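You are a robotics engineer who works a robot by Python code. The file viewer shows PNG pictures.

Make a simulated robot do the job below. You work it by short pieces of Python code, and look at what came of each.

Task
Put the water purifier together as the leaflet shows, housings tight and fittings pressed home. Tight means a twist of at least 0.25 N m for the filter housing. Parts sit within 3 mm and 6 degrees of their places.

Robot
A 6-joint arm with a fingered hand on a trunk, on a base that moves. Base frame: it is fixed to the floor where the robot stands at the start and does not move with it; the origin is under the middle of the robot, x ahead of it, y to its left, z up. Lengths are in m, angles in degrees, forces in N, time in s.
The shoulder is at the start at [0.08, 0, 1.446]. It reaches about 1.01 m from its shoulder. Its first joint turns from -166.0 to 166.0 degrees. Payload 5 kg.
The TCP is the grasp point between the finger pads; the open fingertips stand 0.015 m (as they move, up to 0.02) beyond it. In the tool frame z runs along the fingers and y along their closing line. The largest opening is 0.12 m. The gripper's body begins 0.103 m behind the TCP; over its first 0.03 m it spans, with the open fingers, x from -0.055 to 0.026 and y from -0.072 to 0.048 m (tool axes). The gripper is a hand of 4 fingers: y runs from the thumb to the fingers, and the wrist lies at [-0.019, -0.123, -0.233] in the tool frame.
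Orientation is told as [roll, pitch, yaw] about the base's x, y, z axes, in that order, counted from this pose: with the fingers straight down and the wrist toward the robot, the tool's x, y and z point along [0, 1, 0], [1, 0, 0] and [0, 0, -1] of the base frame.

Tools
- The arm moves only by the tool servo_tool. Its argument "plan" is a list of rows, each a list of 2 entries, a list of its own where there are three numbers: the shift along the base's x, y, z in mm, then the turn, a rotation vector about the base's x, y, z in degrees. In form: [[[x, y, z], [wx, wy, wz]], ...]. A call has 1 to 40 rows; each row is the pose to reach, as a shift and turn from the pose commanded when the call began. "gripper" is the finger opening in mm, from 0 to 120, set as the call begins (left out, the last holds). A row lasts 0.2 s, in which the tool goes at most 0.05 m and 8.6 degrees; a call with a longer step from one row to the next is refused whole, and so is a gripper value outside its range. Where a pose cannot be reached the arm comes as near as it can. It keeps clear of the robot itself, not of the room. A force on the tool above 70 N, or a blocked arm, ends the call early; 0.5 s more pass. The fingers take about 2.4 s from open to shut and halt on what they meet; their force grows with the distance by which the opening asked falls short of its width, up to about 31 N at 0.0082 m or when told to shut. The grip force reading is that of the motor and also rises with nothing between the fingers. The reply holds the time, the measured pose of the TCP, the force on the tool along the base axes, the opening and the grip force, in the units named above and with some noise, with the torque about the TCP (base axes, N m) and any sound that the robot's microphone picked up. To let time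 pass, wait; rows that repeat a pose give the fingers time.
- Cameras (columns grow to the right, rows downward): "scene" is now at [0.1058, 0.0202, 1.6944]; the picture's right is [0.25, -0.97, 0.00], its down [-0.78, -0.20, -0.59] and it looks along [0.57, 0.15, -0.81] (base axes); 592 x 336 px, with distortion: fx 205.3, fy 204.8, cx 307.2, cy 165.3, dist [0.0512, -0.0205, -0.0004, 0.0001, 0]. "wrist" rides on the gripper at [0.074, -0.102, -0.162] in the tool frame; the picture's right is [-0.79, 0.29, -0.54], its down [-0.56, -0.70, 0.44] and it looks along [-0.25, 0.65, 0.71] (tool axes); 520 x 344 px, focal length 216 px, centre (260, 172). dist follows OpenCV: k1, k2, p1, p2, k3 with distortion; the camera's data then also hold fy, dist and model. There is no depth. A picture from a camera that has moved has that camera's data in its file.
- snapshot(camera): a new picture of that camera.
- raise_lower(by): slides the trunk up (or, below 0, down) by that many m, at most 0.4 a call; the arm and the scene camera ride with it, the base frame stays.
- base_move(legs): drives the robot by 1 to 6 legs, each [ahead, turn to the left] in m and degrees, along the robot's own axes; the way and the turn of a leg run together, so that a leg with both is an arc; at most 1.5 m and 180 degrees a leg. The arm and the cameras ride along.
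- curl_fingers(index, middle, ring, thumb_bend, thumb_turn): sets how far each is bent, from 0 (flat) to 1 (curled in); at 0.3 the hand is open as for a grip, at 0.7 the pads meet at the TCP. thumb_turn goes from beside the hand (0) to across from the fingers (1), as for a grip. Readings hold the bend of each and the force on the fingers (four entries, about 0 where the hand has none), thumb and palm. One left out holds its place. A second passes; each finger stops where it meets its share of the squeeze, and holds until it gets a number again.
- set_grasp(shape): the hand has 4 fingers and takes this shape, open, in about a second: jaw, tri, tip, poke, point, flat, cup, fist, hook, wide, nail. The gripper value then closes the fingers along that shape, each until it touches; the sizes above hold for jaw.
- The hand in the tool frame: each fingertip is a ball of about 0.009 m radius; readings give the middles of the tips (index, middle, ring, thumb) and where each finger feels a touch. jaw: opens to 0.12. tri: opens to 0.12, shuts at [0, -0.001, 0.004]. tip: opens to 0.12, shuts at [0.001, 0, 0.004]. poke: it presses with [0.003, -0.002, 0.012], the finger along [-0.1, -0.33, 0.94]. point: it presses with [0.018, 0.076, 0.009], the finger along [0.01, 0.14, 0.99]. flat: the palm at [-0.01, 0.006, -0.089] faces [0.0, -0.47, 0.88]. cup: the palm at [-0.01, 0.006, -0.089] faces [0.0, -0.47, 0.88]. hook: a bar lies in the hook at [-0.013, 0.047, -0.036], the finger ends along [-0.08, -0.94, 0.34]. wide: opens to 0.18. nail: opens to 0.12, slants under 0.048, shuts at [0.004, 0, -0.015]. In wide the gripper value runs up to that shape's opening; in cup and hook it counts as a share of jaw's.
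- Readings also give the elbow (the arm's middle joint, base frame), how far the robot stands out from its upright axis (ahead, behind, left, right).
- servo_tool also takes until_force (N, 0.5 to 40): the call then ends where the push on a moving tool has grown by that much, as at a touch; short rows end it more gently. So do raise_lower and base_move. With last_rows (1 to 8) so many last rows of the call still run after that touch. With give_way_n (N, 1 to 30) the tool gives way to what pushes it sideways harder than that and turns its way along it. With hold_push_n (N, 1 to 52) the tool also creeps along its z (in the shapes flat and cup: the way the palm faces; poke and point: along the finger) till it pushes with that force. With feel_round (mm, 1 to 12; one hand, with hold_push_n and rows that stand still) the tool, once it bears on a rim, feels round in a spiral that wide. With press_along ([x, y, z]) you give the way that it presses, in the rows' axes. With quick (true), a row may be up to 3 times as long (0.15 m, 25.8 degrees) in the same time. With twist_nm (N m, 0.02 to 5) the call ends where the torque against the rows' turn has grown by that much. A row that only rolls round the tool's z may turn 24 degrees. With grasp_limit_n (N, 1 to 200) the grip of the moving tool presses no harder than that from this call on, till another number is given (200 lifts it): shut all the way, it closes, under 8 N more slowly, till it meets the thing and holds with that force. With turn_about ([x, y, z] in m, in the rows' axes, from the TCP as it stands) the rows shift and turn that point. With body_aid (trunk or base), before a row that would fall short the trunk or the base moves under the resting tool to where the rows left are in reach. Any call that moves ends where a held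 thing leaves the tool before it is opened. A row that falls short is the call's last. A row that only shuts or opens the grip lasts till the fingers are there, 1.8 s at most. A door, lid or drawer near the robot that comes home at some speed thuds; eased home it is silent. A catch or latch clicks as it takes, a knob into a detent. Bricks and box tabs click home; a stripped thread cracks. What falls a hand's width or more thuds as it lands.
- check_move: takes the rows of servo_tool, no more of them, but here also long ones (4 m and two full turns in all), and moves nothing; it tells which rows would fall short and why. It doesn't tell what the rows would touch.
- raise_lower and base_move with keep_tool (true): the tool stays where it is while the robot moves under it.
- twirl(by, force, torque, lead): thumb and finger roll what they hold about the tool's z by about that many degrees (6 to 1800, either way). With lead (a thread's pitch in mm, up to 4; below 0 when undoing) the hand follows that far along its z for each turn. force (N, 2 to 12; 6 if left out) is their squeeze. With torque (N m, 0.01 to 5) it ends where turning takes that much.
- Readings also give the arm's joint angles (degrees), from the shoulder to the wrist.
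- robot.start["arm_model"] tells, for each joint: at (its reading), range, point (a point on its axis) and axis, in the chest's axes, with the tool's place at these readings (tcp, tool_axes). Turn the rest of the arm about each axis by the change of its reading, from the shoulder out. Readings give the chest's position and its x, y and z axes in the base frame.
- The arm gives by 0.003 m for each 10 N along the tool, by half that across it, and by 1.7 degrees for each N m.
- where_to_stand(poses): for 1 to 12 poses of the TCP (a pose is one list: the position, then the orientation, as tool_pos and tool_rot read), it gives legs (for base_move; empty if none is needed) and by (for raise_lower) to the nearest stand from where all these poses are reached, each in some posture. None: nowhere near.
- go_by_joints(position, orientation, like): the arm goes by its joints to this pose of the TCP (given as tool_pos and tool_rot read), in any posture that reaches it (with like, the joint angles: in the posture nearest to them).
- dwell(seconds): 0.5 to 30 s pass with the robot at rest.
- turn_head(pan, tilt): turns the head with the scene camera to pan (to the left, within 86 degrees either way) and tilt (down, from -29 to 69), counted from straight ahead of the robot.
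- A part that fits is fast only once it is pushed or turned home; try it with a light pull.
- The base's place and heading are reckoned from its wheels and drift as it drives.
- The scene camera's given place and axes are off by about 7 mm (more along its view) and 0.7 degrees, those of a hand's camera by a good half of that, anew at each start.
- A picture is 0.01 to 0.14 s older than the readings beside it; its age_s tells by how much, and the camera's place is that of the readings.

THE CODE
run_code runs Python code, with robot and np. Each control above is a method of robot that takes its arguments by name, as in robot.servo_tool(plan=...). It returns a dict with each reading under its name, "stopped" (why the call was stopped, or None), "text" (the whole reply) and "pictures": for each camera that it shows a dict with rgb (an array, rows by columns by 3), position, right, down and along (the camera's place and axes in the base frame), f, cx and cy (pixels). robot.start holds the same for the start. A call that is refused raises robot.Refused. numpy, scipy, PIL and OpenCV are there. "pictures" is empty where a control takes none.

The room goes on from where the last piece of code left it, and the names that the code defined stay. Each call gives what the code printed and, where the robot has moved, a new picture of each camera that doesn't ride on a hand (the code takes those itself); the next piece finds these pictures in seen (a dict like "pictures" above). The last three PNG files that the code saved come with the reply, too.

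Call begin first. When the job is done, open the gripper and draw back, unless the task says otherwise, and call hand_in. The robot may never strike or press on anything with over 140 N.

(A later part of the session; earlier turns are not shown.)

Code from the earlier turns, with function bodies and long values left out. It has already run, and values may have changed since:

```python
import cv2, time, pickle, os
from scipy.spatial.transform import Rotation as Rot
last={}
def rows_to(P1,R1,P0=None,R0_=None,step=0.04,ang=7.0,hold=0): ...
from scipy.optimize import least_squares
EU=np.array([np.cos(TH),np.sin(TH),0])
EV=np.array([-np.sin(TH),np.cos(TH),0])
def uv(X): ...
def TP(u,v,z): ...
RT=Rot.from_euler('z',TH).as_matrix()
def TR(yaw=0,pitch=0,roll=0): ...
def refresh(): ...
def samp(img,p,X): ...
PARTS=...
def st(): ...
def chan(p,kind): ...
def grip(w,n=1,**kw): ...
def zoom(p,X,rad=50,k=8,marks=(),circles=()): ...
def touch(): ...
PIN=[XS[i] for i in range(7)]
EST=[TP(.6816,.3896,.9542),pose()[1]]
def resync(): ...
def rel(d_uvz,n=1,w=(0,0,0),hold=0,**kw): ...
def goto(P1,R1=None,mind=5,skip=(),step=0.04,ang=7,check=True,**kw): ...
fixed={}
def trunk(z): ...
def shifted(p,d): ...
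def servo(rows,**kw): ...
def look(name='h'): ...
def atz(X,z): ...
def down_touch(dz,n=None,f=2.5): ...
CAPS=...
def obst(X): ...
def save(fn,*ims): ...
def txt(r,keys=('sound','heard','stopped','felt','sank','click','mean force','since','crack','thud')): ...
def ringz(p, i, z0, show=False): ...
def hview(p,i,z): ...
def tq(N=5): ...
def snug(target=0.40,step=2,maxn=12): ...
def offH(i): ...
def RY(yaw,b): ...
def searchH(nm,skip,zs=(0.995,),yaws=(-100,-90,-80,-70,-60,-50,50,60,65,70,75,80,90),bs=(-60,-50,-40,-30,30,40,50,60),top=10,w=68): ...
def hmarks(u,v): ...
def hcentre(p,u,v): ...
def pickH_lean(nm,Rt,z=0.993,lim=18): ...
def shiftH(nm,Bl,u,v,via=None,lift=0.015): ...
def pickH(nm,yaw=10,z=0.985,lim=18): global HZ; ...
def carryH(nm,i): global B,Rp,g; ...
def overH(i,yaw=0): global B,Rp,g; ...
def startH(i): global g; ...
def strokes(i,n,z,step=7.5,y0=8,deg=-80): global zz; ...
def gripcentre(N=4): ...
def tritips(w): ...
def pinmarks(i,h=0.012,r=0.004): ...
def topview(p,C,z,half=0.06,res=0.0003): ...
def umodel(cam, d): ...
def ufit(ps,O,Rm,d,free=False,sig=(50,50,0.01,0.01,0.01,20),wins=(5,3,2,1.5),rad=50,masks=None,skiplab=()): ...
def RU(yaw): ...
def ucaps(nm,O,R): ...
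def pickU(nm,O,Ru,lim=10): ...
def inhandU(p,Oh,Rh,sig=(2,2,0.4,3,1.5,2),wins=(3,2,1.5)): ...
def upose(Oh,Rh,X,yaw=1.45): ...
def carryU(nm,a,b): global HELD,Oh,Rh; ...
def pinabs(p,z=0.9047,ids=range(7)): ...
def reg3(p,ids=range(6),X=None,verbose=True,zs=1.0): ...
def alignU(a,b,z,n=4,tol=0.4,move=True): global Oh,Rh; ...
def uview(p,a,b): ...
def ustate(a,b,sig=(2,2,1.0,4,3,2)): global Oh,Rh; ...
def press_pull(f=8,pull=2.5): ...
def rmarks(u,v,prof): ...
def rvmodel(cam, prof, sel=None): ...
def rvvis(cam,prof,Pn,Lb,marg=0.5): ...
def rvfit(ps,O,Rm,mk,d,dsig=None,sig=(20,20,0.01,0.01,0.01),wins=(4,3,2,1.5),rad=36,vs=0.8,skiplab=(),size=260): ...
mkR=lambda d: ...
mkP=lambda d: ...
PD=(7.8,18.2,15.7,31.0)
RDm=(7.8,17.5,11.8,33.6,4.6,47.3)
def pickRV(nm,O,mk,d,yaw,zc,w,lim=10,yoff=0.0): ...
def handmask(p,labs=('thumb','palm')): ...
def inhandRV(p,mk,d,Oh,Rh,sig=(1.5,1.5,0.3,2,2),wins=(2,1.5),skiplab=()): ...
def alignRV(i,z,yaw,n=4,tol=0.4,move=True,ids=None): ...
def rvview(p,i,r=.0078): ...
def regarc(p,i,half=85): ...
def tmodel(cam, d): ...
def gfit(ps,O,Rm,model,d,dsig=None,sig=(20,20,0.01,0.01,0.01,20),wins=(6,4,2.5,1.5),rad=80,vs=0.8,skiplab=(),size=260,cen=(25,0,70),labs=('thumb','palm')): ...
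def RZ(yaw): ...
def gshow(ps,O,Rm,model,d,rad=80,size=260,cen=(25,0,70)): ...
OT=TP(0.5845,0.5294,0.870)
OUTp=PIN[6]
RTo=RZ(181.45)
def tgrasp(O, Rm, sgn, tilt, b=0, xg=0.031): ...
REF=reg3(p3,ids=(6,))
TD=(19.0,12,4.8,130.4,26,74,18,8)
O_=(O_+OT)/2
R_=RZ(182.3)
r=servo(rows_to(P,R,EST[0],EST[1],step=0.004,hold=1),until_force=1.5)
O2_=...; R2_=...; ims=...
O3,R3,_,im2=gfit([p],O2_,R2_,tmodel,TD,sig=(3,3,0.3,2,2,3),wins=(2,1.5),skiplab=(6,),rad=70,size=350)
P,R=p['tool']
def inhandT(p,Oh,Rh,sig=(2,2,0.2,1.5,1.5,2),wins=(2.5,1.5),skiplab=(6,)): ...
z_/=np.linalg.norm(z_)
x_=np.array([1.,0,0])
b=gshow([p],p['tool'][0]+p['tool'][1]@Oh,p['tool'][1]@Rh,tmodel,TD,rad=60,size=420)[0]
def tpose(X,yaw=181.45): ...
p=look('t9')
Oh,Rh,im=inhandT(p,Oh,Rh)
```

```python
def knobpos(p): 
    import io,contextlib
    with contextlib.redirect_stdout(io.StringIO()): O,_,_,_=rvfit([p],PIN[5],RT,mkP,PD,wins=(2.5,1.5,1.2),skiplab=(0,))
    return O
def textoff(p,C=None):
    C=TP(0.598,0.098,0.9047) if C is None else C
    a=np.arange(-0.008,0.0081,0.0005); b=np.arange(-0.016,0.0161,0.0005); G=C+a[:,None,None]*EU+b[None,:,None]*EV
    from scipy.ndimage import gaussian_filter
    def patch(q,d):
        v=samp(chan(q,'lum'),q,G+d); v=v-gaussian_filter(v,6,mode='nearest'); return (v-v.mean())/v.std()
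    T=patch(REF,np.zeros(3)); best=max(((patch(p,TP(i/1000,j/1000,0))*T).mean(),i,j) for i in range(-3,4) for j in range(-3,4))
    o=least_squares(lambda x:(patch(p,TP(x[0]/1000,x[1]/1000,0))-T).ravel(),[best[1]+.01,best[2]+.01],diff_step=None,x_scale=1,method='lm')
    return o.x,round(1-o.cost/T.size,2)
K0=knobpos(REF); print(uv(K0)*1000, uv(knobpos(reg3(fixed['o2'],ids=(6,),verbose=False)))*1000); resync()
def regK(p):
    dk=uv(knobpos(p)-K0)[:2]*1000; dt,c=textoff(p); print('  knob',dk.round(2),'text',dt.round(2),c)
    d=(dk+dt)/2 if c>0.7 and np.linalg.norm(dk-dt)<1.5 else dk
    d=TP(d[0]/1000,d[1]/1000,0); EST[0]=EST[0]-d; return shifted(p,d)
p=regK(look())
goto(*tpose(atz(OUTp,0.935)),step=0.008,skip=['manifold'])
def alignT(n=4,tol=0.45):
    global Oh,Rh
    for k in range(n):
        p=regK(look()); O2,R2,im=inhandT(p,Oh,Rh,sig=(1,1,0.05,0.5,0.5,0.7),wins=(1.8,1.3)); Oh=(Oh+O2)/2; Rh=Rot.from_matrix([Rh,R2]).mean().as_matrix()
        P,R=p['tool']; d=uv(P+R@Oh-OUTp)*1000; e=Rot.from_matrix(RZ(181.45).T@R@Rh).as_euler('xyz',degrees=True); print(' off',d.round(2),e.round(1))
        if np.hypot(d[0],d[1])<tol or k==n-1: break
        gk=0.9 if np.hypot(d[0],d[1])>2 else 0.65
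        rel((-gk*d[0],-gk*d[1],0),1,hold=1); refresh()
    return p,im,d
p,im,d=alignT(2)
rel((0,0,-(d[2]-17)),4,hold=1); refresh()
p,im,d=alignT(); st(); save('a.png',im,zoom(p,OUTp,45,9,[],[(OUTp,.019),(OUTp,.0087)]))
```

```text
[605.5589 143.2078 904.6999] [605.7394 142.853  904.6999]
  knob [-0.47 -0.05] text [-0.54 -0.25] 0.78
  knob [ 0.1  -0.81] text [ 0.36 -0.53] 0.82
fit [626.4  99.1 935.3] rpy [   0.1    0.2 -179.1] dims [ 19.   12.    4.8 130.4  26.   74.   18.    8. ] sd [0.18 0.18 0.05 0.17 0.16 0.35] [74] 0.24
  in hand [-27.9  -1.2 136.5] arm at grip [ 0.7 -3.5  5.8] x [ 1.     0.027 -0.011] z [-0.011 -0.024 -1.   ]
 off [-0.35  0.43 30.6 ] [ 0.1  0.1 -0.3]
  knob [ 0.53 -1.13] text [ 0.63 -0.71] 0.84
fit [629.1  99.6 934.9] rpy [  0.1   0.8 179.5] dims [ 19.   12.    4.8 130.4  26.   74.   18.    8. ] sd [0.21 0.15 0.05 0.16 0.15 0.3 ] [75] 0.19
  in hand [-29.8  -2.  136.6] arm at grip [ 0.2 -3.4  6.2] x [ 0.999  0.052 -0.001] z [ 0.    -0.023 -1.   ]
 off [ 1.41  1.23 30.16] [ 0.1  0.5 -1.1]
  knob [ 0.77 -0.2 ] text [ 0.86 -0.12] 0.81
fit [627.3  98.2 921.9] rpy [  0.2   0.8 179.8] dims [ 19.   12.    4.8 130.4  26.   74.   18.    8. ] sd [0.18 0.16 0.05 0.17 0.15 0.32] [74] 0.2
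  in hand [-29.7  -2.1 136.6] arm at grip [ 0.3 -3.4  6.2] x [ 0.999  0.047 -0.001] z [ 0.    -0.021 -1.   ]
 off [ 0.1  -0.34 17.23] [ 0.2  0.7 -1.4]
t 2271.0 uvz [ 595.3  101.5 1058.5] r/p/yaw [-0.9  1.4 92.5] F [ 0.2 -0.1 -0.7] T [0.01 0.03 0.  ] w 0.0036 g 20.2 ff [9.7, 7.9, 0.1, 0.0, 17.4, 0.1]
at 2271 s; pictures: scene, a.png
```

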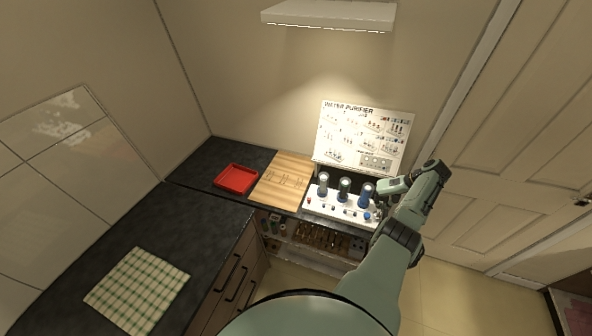

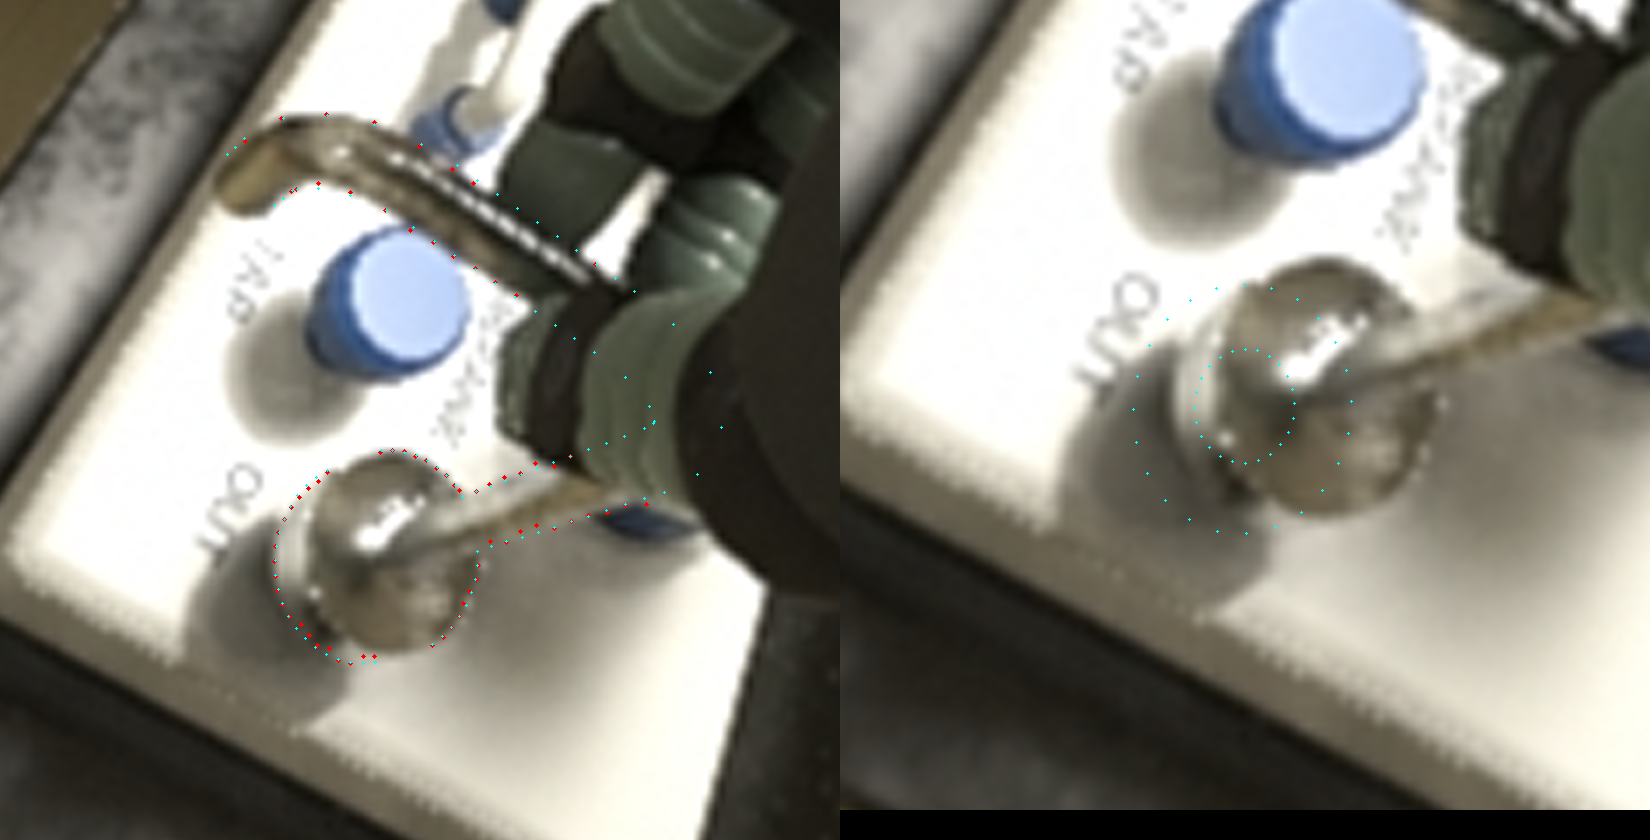

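```python
def rawcrop(p,x0=195,y0=185,w=90,h=95,k=6): return cv2.resize(p['rgb'][y0:y0+h,x0:x0+w],None,fx=k,fy=k,interpolation=cv2.INTER_CUBIC)
ims=[rawcrop(fixed['t8']),rawcrop(fixed['t9']),rawcrop(p)]
for im_ in ims:
    for x in range(0,540,60):
        for y in range(0,570,60): cv2.circle(im_,(x,y),1,(255,0,0),-1)
save('a.png',*ims)
```

```text
at 2271 s; pictures: a.png
```

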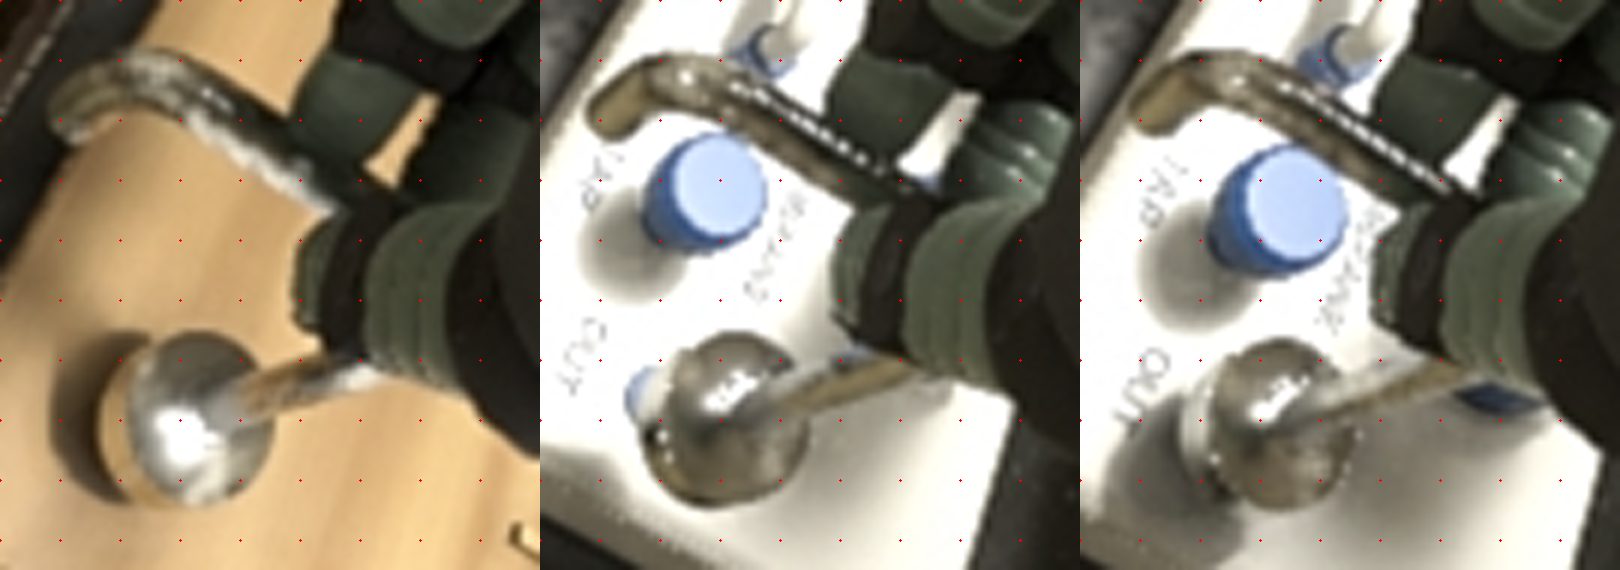

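```python
Oh,Rh,im=inhandT(p,Oh,Rh,sig=(1,1,0.05,0.5,0.5,0.7),wins=(1.8,1.3))
P,R=p['tool']; Pt,Rt=tpose(atz(OUTp,(P+R@Oh)[2]),181.0); goto(Pt,Rt,step=0.005,skip=['manifold'])
p,im,d=alignT(5); st()
r=down_touch(21,14,f=2.5); txt(r)
p=regK(look()); O2,R2,im=inhandT(p,Oh,Rh,sig=(2,2,0.5,1,1,1)); P,R=p['tool']; print(uv(P+R@O2-OUTp)*1000)
save('a.png',im,zoom(p,OUTp,45,9,[],[(OUTp,.019),(OUTp,.0087)]))
```

```text
fit [627.3  98.2 921.9] rpy [  0.2   0.9 179.8] dims [ 19.   12.    4.8 130.4  26.   74.   18.    8. ] sd [0.17 0.16 0.05 0.17 0.14 0.3 ] [74] 0.2
  in hand [-29.7  -2.1 136.6] arm at grip [ 0.4 -3.4  6.2] x [ 0.999  0.047 -0.   ] z [ 0.001 -0.021 -1.   ]
  knob [ 0.58 -0.8 ] text [ 0.45 -0.86] 0.86
fit [627.3  99.  922.1] rpy [   0.1    0.1 -179.2] dims [ 19.   12.    4.8 130.4  26.   74.   18.    8. ] sd [0.16 0.16 0.05 0.17 0.16 0.32] [74] 0.19
  in hand [-29.7  -2.4 136.6] arm at grip [ 0.5 -3.3  6.2] x [0.999 0.048 0.001] z [ 0.002 -0.019 -1.   ]
 off [ 0.53  0.32 17.45] [ 0.   0.1 -0.6]
  knob [ 0.35 -0.67] text [ 0.45 -0.36] 0.87
fit [627.8  99.1 922.3] rpy [   0.     0.  -178.5] dims [ 19.   12.    4.8 130.4  26.   74.   18.    8. ] sd [0.16 0.16 0.05 0.19 0.19 0.39] [74] 0.23
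  in hand [-29.6  -2.1 136.6] arm at grip [ 0.4 -3.5  6.2] x [ 0.999  0.035 -0.001] z [-0.    -0.019 -1.   ]
 off [ 1.05  0.18 17.62] [ 0.   0.1 -0.3]
  knob [ 0.37 -0.23] text [0.41 0.1 ] 0.85
fit [627.3  97.9 922.6] rpy [   0.1    0.1 -178.3] dims [ 19.   12.    4.8 130.4  26.   74.   18.    8. ] sd [0.16 0.18 0.05 0.2  0.2  0.42] [74] 0.24
  in hand [-29.6  -2.  136.6] arm at grip [ 0.6 -3.4  6.2] x [1.    0.031 0.001] z [ 0.001 -0.018 -1.   ]
 off [ 0.49 -0.96 17.9 ] [ 0.   0.1 -0. ]
  knob [ 0.63 -0.22] text [ 0.56 -0.07] 0.87
fit [627.2  98.6 921.9] rpy [   0.1    0.1 -178.3] dims [ 19.   12.    4.8 130.4  26.   74.   18.    8. ] sd [0.17 0.16 0.05 0.18 0.19 0.36] [74] 0.2
  in hand [-29.6  -2.  136.6] arm at grip [ 0.5 -3.4  6.2] x [1.    0.031 0.   ] z [ 0.001 -0.018 -1.   ]
 off [ 0.38 -0.22 17.23] [0.1 0.1 0.1]
t 2275.5 uvz [ 598.8  102.  1057.9] r/p/yaw [ 0.   1.1 93.4] F [-0.1 -0.2 -0.9] T [ 0.04 -0.    0.01] w 0.0036 g 20.2 ff [9.6, 8.6, 0.0, 0.0, 18.1, 0.1] 
t 2279.0 uvz [ 598.4  101.3 1044.3] r/p/yaw [ 0.   1.1 93.4] F [-0.2 -0.2  0.8] T [-0.    0.01  0.01] w 0.0036 g 20.3 ff [9.9, 8.5, 0.0, 0.1, 18.7, 0.1] 
['touch: [[0.0109, 0.003, 0.0059], [-0.0115, 0.0038, 0.0053], -, [-0.0001, -0.0068, 0.0052]]']
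["stopped in row 12: the force on the tool changed by as much as was asked; the commanded pose now lies on the row's line, as far along as the tool got"]
  knob [ 1.25 -0.95] text [ 1.17 -1.35] 0.91
fit [627.2  98.8 904.3] rpy [   0.7   -0.  -178.8] dims [ 19.   12.    4.8 130.4  26.   74.   18.    8. ] sd [0.4  0.39 1.08 0.2  0.16 0.52] [74] 0.17
  in hand [-29.7  -2.2 139. ] arm at grip [ 0.2 -1.9  8.6] x [ 0.999  0.038 -0.001] z [-0.001 -0.007 -1.   ]
[ 0.3525 -0.0055 -0.3896]
at 2279 s; pictures: scene, a.png
```

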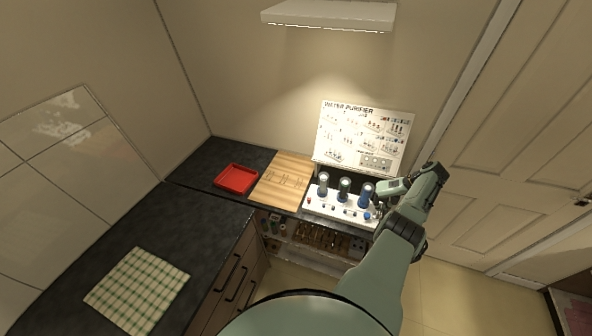

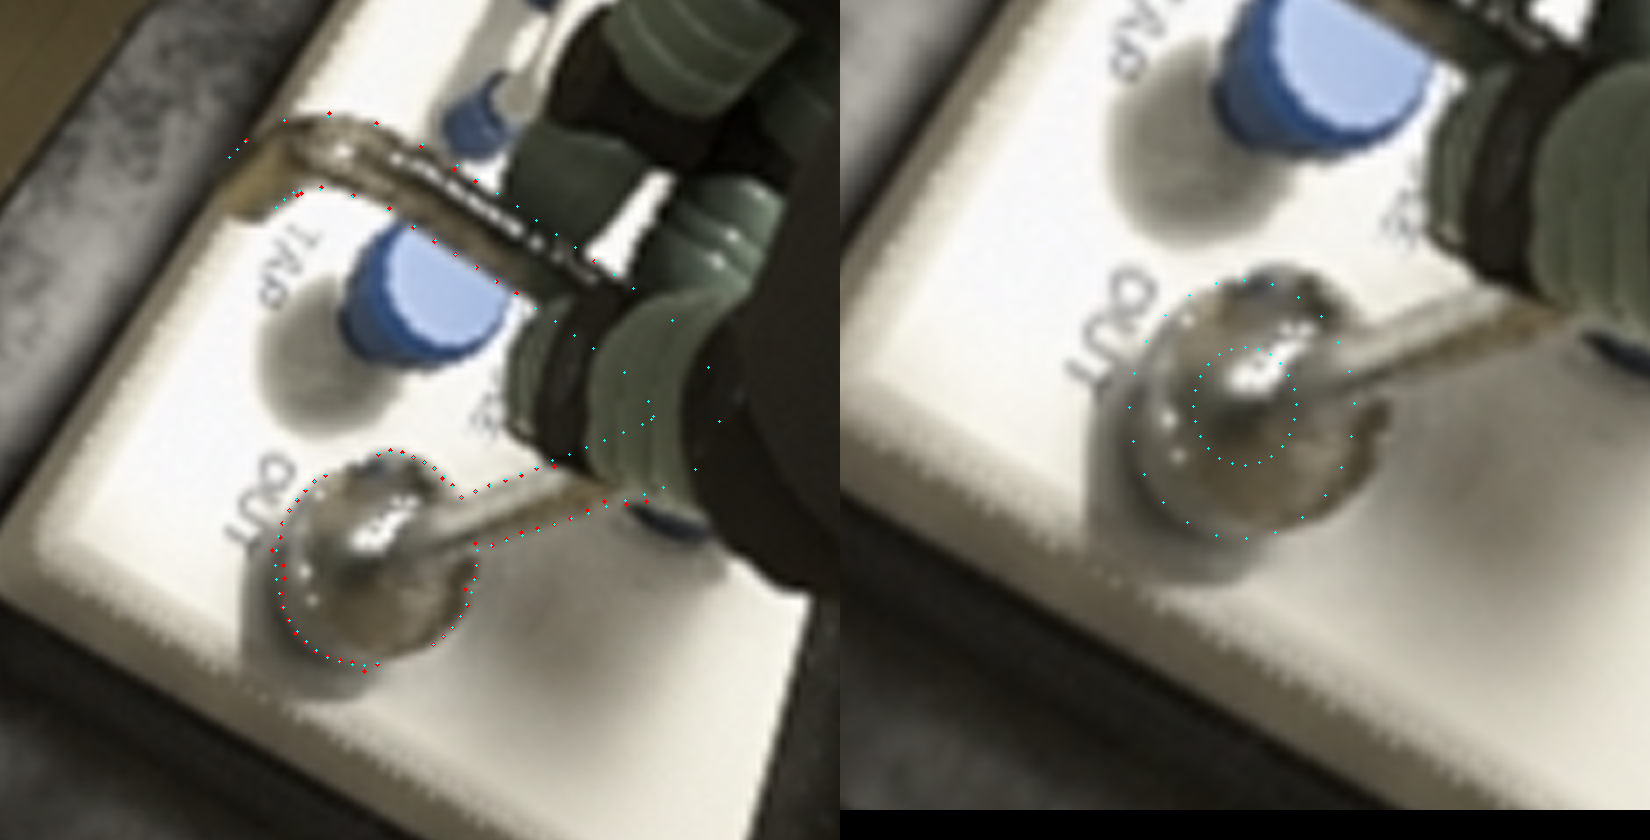

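```python
r=servo([[[0,0,0],[0,0,0]]]*10,hold_push_n=6,press_along=[0,0,-1]); txt(r); refresh(); st(); print(touch())
p=regK(look()); O2,R2,im=inhandT(p,Oh,Rh,sig=(2,2,0.5,1,1,1)); P,R=p['tool']; print(uv(P+R@O2-OUTp)*1000)
save('a.png',im,zoom(p,OUTp,45,9,[],[(OUTp,.019),(OUTp,.0087)]))
```

```text
['mean force: [-2.56, -1.0, 4.22]', 'heard: snap']
t 2281.7 uvz [ 597.6  100.  1042.2] r/p/yaw [-0.1  1.2 93.4] F [-1.5 -1.8  4.6] T [-0.02 -0.05 -0.01] w 0.0039 g 20.2 ff [10.7, 8.5, 0.0, 0.0, 21.8, 0.0] 
['touch: [[0.0117, 0.0019, 0.0052], [-0.0119, 0.0024, 0.0049], -, [0.0003, -0.0071, 0.0049]]']
  knob [ 0.51 -0.68] text [ 0.62 -0.83] 0.91
fit [627.6  99.4 902.8] rpy [   0.2    0.5 -178.5] dims [ 19.   12.    4.8 130.4  26.   74.   18.    8. ] sd [0.43 0.42 1.23 0.2  0.18 0.49] [73] 0.19
  in hand [-30.3  -0.4 139.5] arm at grip [ 0.6 -1.6  9.4] x [0.999 0.033 0.006] z [ 0.007 -0.017 -1.   ]
[ 0.7554  0.5697 -1.8809]
at 2282 s; pictures: scene, a.png
```

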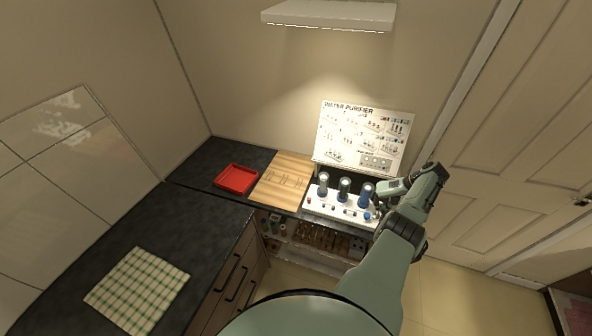

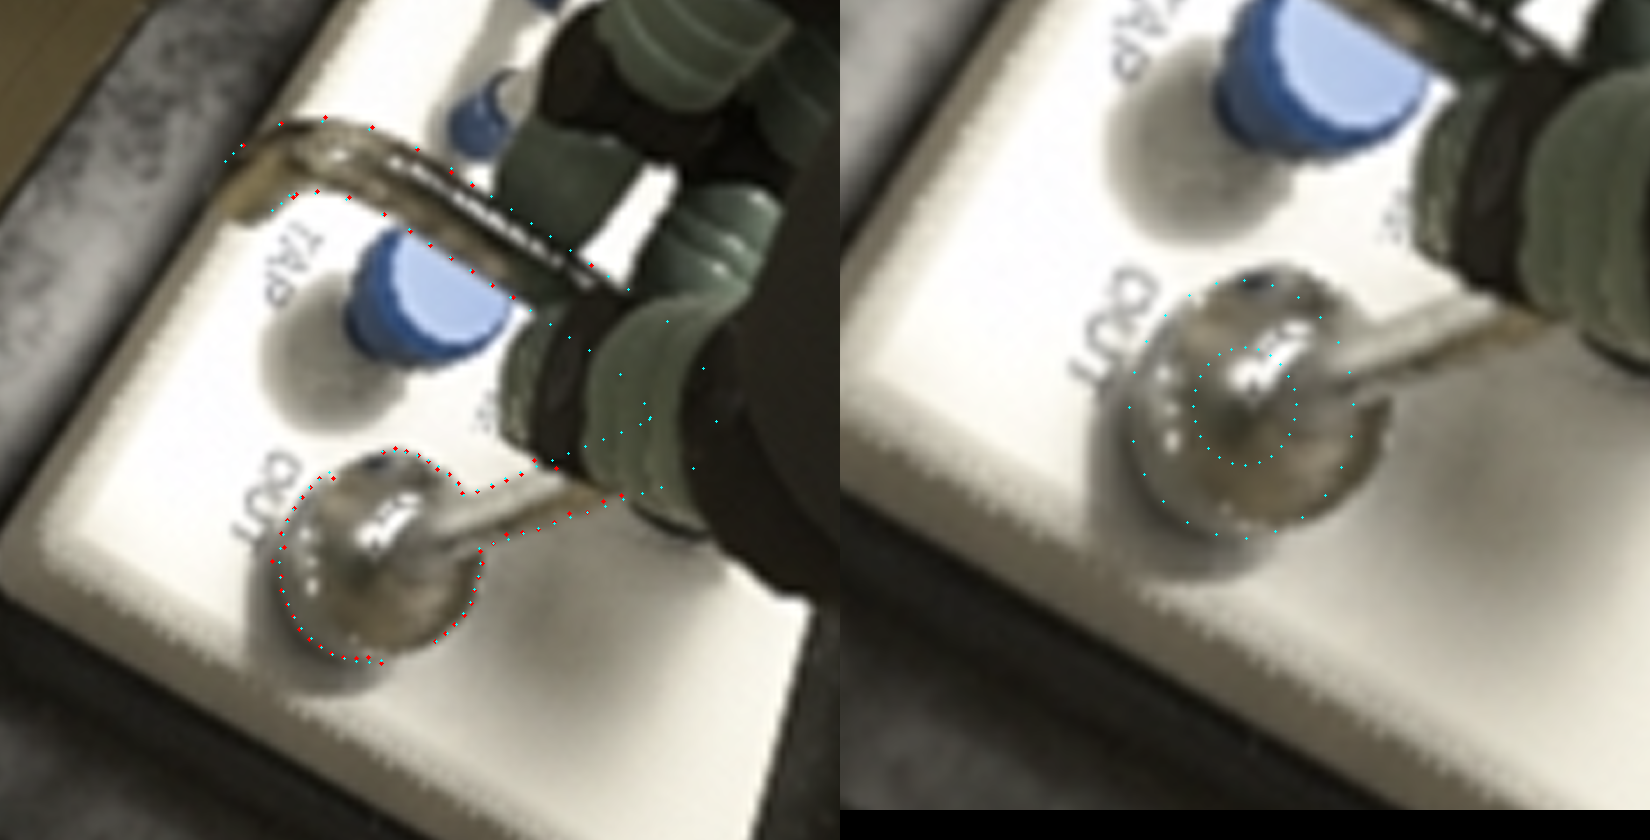

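```python
r=servo([[[0,0,0],[0,0,0]]]*5,hold_push_n=1,press_along=[0,0,-1]); refresh(); st()
r=rel((0,0,4),8,until_force=3.5); txt(r); refresh(); st()
r=servo([[[0,0,0],[0,0,0]]]*6,hold_push_n=2,press_along=[0,0,-1]); txt(r); refresh(); st()
r=grip(30); txt(r); resync(); HELD=[]
rel((0,0,40),5,hold=1); refresh(); st()
o=uv(OUTp); CAPS['spV']=(tuple(o),tuple(o+[0,0,.12]),0.006); CAPS['spH']=(tuple(o+[-.01,0,.133]),tuple(o+[-.07,-.002,.133]),0.006); CAPS['spE']=(tuple(o+[-.075,-.002,.13]),tuple(o+[-.075,-.002,.10]),0.006)
pa=regK(look('f1'))
goto(TP(0.60,0.10,1.11),TR(60),step=0.03)
goto(TP(0.62,0.05,1.11),TR(0),step=0.03); pb=look('f2')
goto(TP(0.61,-0.01,1.10),TR(-20),step=0.03); pc=look('f3')
O_,R_,_,ims=gfit([fixed['f1'],pb,pc],OUTp,RTo,tmodel,TD,sig=(2,2,2,2,2,5),wins=(2,1.5),skiplab=(6,),rad=75,size=260)
print(uv(O_-OUTp)*1000); save('a.png',*ims); save('b.png',pb['rgb'],pc['rgb'])
```

```text
t 2283.4 uvz [ 597.6  100.1 1042.5] r/p/yaw [ 0.   1.2 93.4] F [-1.5 -2.   0.9] T [-0.03 -0.   -0.02] w 0.0039 g 20.2 ff [10.0, 8.1, 0.0, 0.0, 20.7, 0.0] 
["stopped in row 6: the force on the tool changed by as much as was asked; the commanded pose now lies on the row's line, as far along as the tool got"]
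t 2285.6 uvz [ 597.5  100.9 1043.8] r/p/yaw [ 0.   1.1 93.4] F [-0.6 -2.3 -2.7] T [-0.01  0.02  0.  ] w 0.0038 g 20.0 ff [9.3, 7.3, 0.0, 0.1, 19.1, 0.1] 
['mean force: [-1.3, -2.28, 1.48]']
t 2287.5 uvz [ 597.4  100.9 1043.5] r/p/yaw [-0.1  1.1 93.4] F [ 0.6 -2.9  1.1] T [ 0.01  0.   -0.03] w 0.0038 g 20.4 ff [10.0, 7.6, 0.0, 0.0, 20.5, 0.0] 
['mean force: [-0.35, -1.03, 0.98]']
t 2291.3 uvz [ 596.6  101.  1081.6] r/p/yaw [ 0.3  1.4 93.5] F [-0.6  0.  -0. ] T [-0.05  0.01 -0.01] w 0.0314 g 0.0 ff [0.0, 0.0, 0.1, 0.0, 0.0, 0.1] 
  knob [-0.52 -1.32] text [ 0.35 -0.79] 0.87
fit [630.9  98.4 897.4] rpy [   0.4    1.2 -179.4] dims [ 19.   12.    4.8 130.4  26.   74.   18.    8. ] sd [0.94 0.77 1.63 0.11 0.18 0.2 ] [86, 96, 94] 0.41
[ 4.0554 -0.4232 -7.2643]
at 2298 s; pictures: scene, a.png, b.png
```

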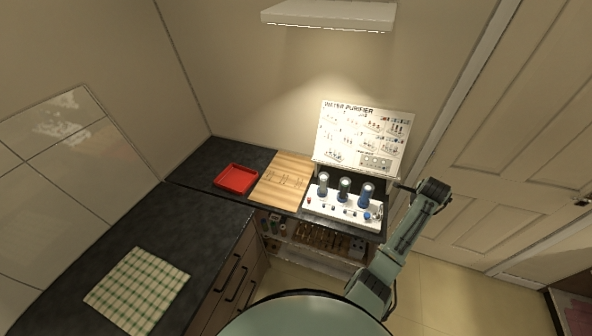

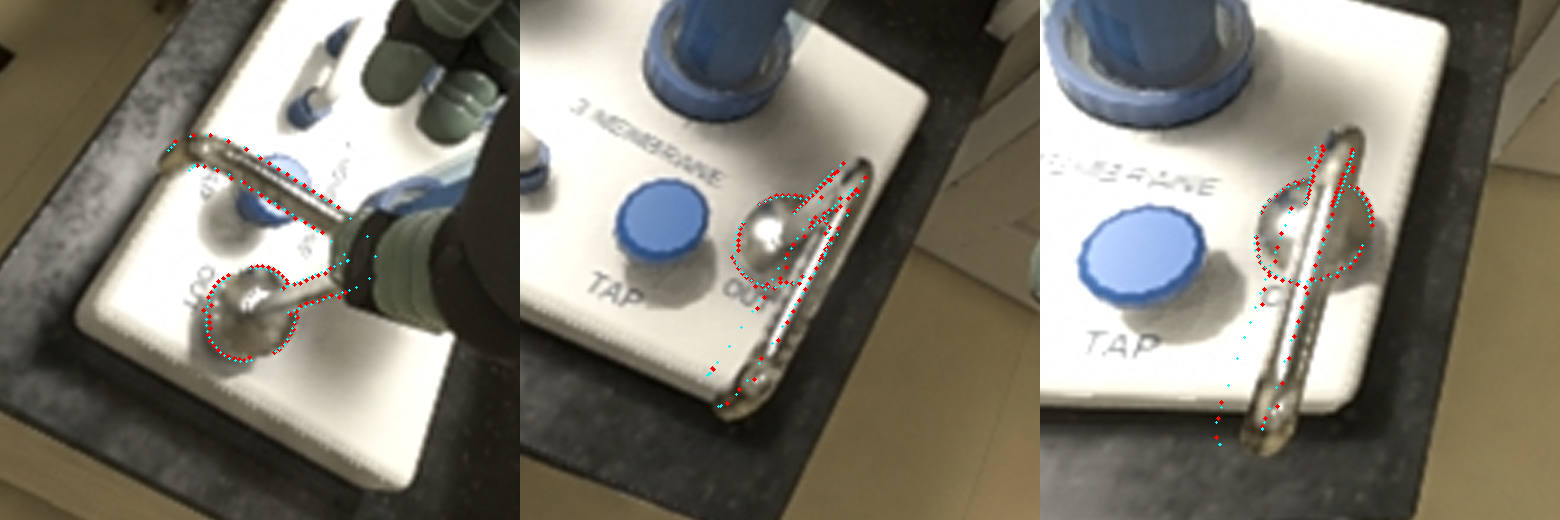

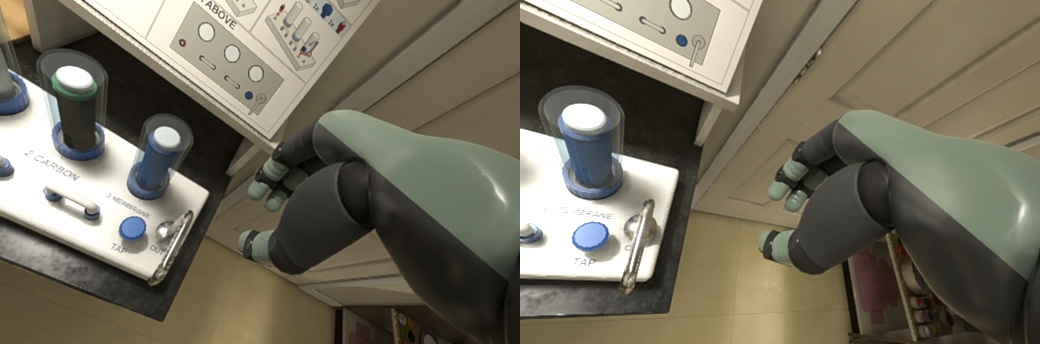

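```python
def regKn(p):
    d=knobpos(p)-PIN[5]; print((uv(d)*1000).round(1)); return shifted(p,atz(d,0))
qs=[regKn(fixed[n]) for n in ('f1','f2','f3')]
a=gshow(qs,OUTp,RZ(181.45),tmodel,TD,rad=75); b=gshow(qs,OUTp,RZ(185.45),tmodel,TD,rad=75)
save('a.png',np.vstack([np.hstack(a),np.hstack(b)]))
```

```text
[-0.6 -1.4 -0. ]
[ 1.4 -1.  -0. ]
[ 1.9 -1.2 -0. ]
at 2298 s; pictures: a.png
```

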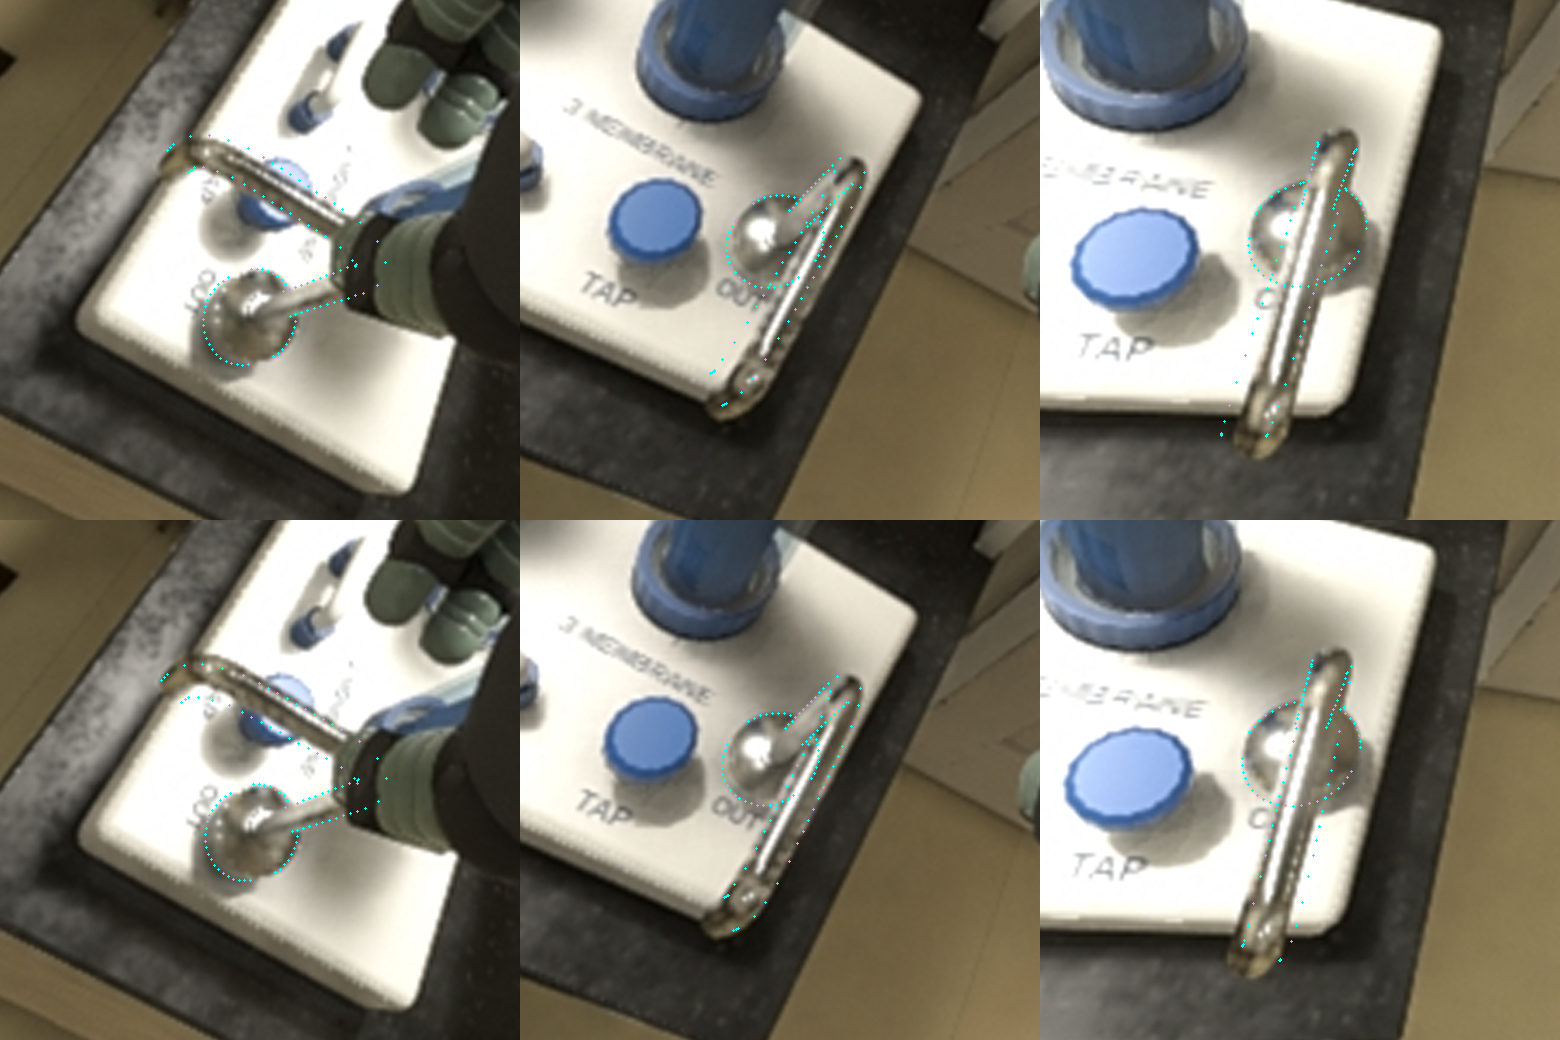

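```python
print([uv(q['position']).round(3) for q in qs])
def ortho(p,z,u0=0.53,u1=0.66,v0=0.06,v1=0.135,res=0.0002):
    us=np.arange(u1,u0,-res); vs=np.arange(v1,v0,-res); X=us[:,None,None]*EU+vs[None,:,None]*EV+np.array([0,0,z])
    im=np.stack([np.nan_to_num(samp(p['rgb'][...,k].astype(float),p,X)) for k in range(3)],-1).clip(0,255).astype(np.uint8).copy()
    o=uv(OUTp)
    for off in (-0.0048,0.0048):
        for s in np.arange(0,0.09,0.005):
            u=o[0]-s*np.cos(np.radians(1.45)); v=o[1]-s*np.sin(np.radians(1.45))+off; cv2.circle(im,(int(round((v1-v)/res)),int(round((u1-u)/res))),1,(0,255,255),-1)
    for s in np.arange(-0.03,0.07,0.005):
        u=o[0]-s*np.cos(np.radians(1.45)); v=o[1]-s*np.sin(np.radians(1.45))-0.0235; cv2.circle(im,(int(round((v1-v)/res)),int(round((u1-u)/res))),1,(255,0,0),-1)
    return im
save('a.png',ortho(qs[1],1.036),ortho(qs[2],1.036),ortho(qs[1],0.903),ortho(qs[2],0.903))
```

```text
[array([ 0.53 , -0.001,  1.244]), array([0.516, 0.124, 1.269]), array([0.538, 0.097, 1.257])]
at 2298 s; pictures: a.png
```

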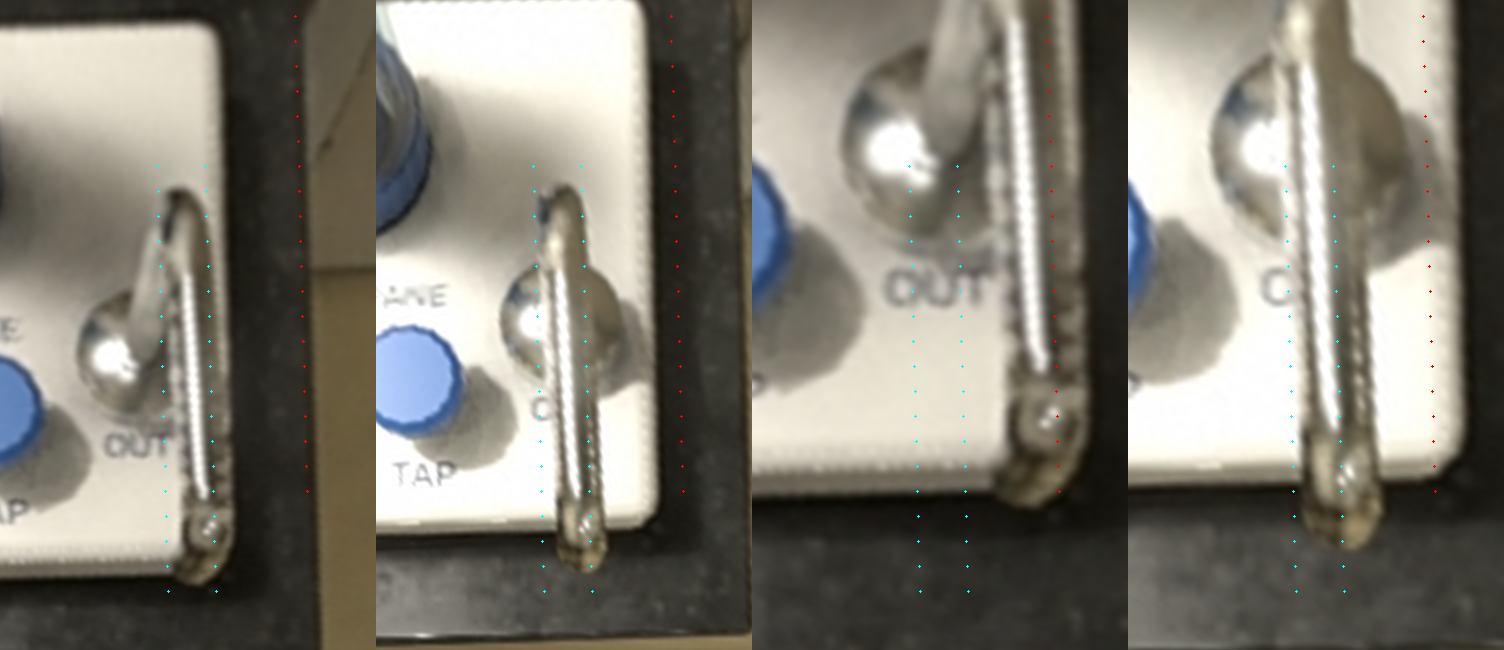

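```python
goto(TP(0.56,0.05,1.12),TR(0,-15),step=0.035)
goto(TP(0.54,0.22,1.11),TR(0,-30),step=0.035); trunk(1.42)
goto(TP(0.535,0.22,0.97),TR(-5,-42),step=0.03); pa=look('z1')
goto(TP(0.535,0.33,0.97),TR(-5,-42),step=0.03); pb=look('z2')
save('a.png',cv2.resize(pa['rgb'],None,fx=3,fy=3,interpolation=cv2.INTER_CUBIC)); save('b.png',cv2.resize(pb['rgb'],None,fx=3,fy=3,interpolation=cv2.INTER_CUBIC))
O,Ru,_,im=rvfit([pa,pb,fixed['t4'],fixed['t1']],PIN[0],RT,mkR,RDm,sig=(3,3,3,2,2),wins=(2.5,1.5),skiplab=(0,),vs=1.0); print(uv(O-PIN[0])*1000)
```

```text
rv [601.1 435.2 902. ] lean [ 0.3 -0.6] dims [ 7.8 17.5 11.8 33.6  4.6 47.3] sd [0.76 0.8  1.16 0.3  0.44] [51, 51, 45, 35] 0.18
[ 2.8093 -3.3304 -2.6719]
at 2309 s; pictures: scene, a.png, b.png
```

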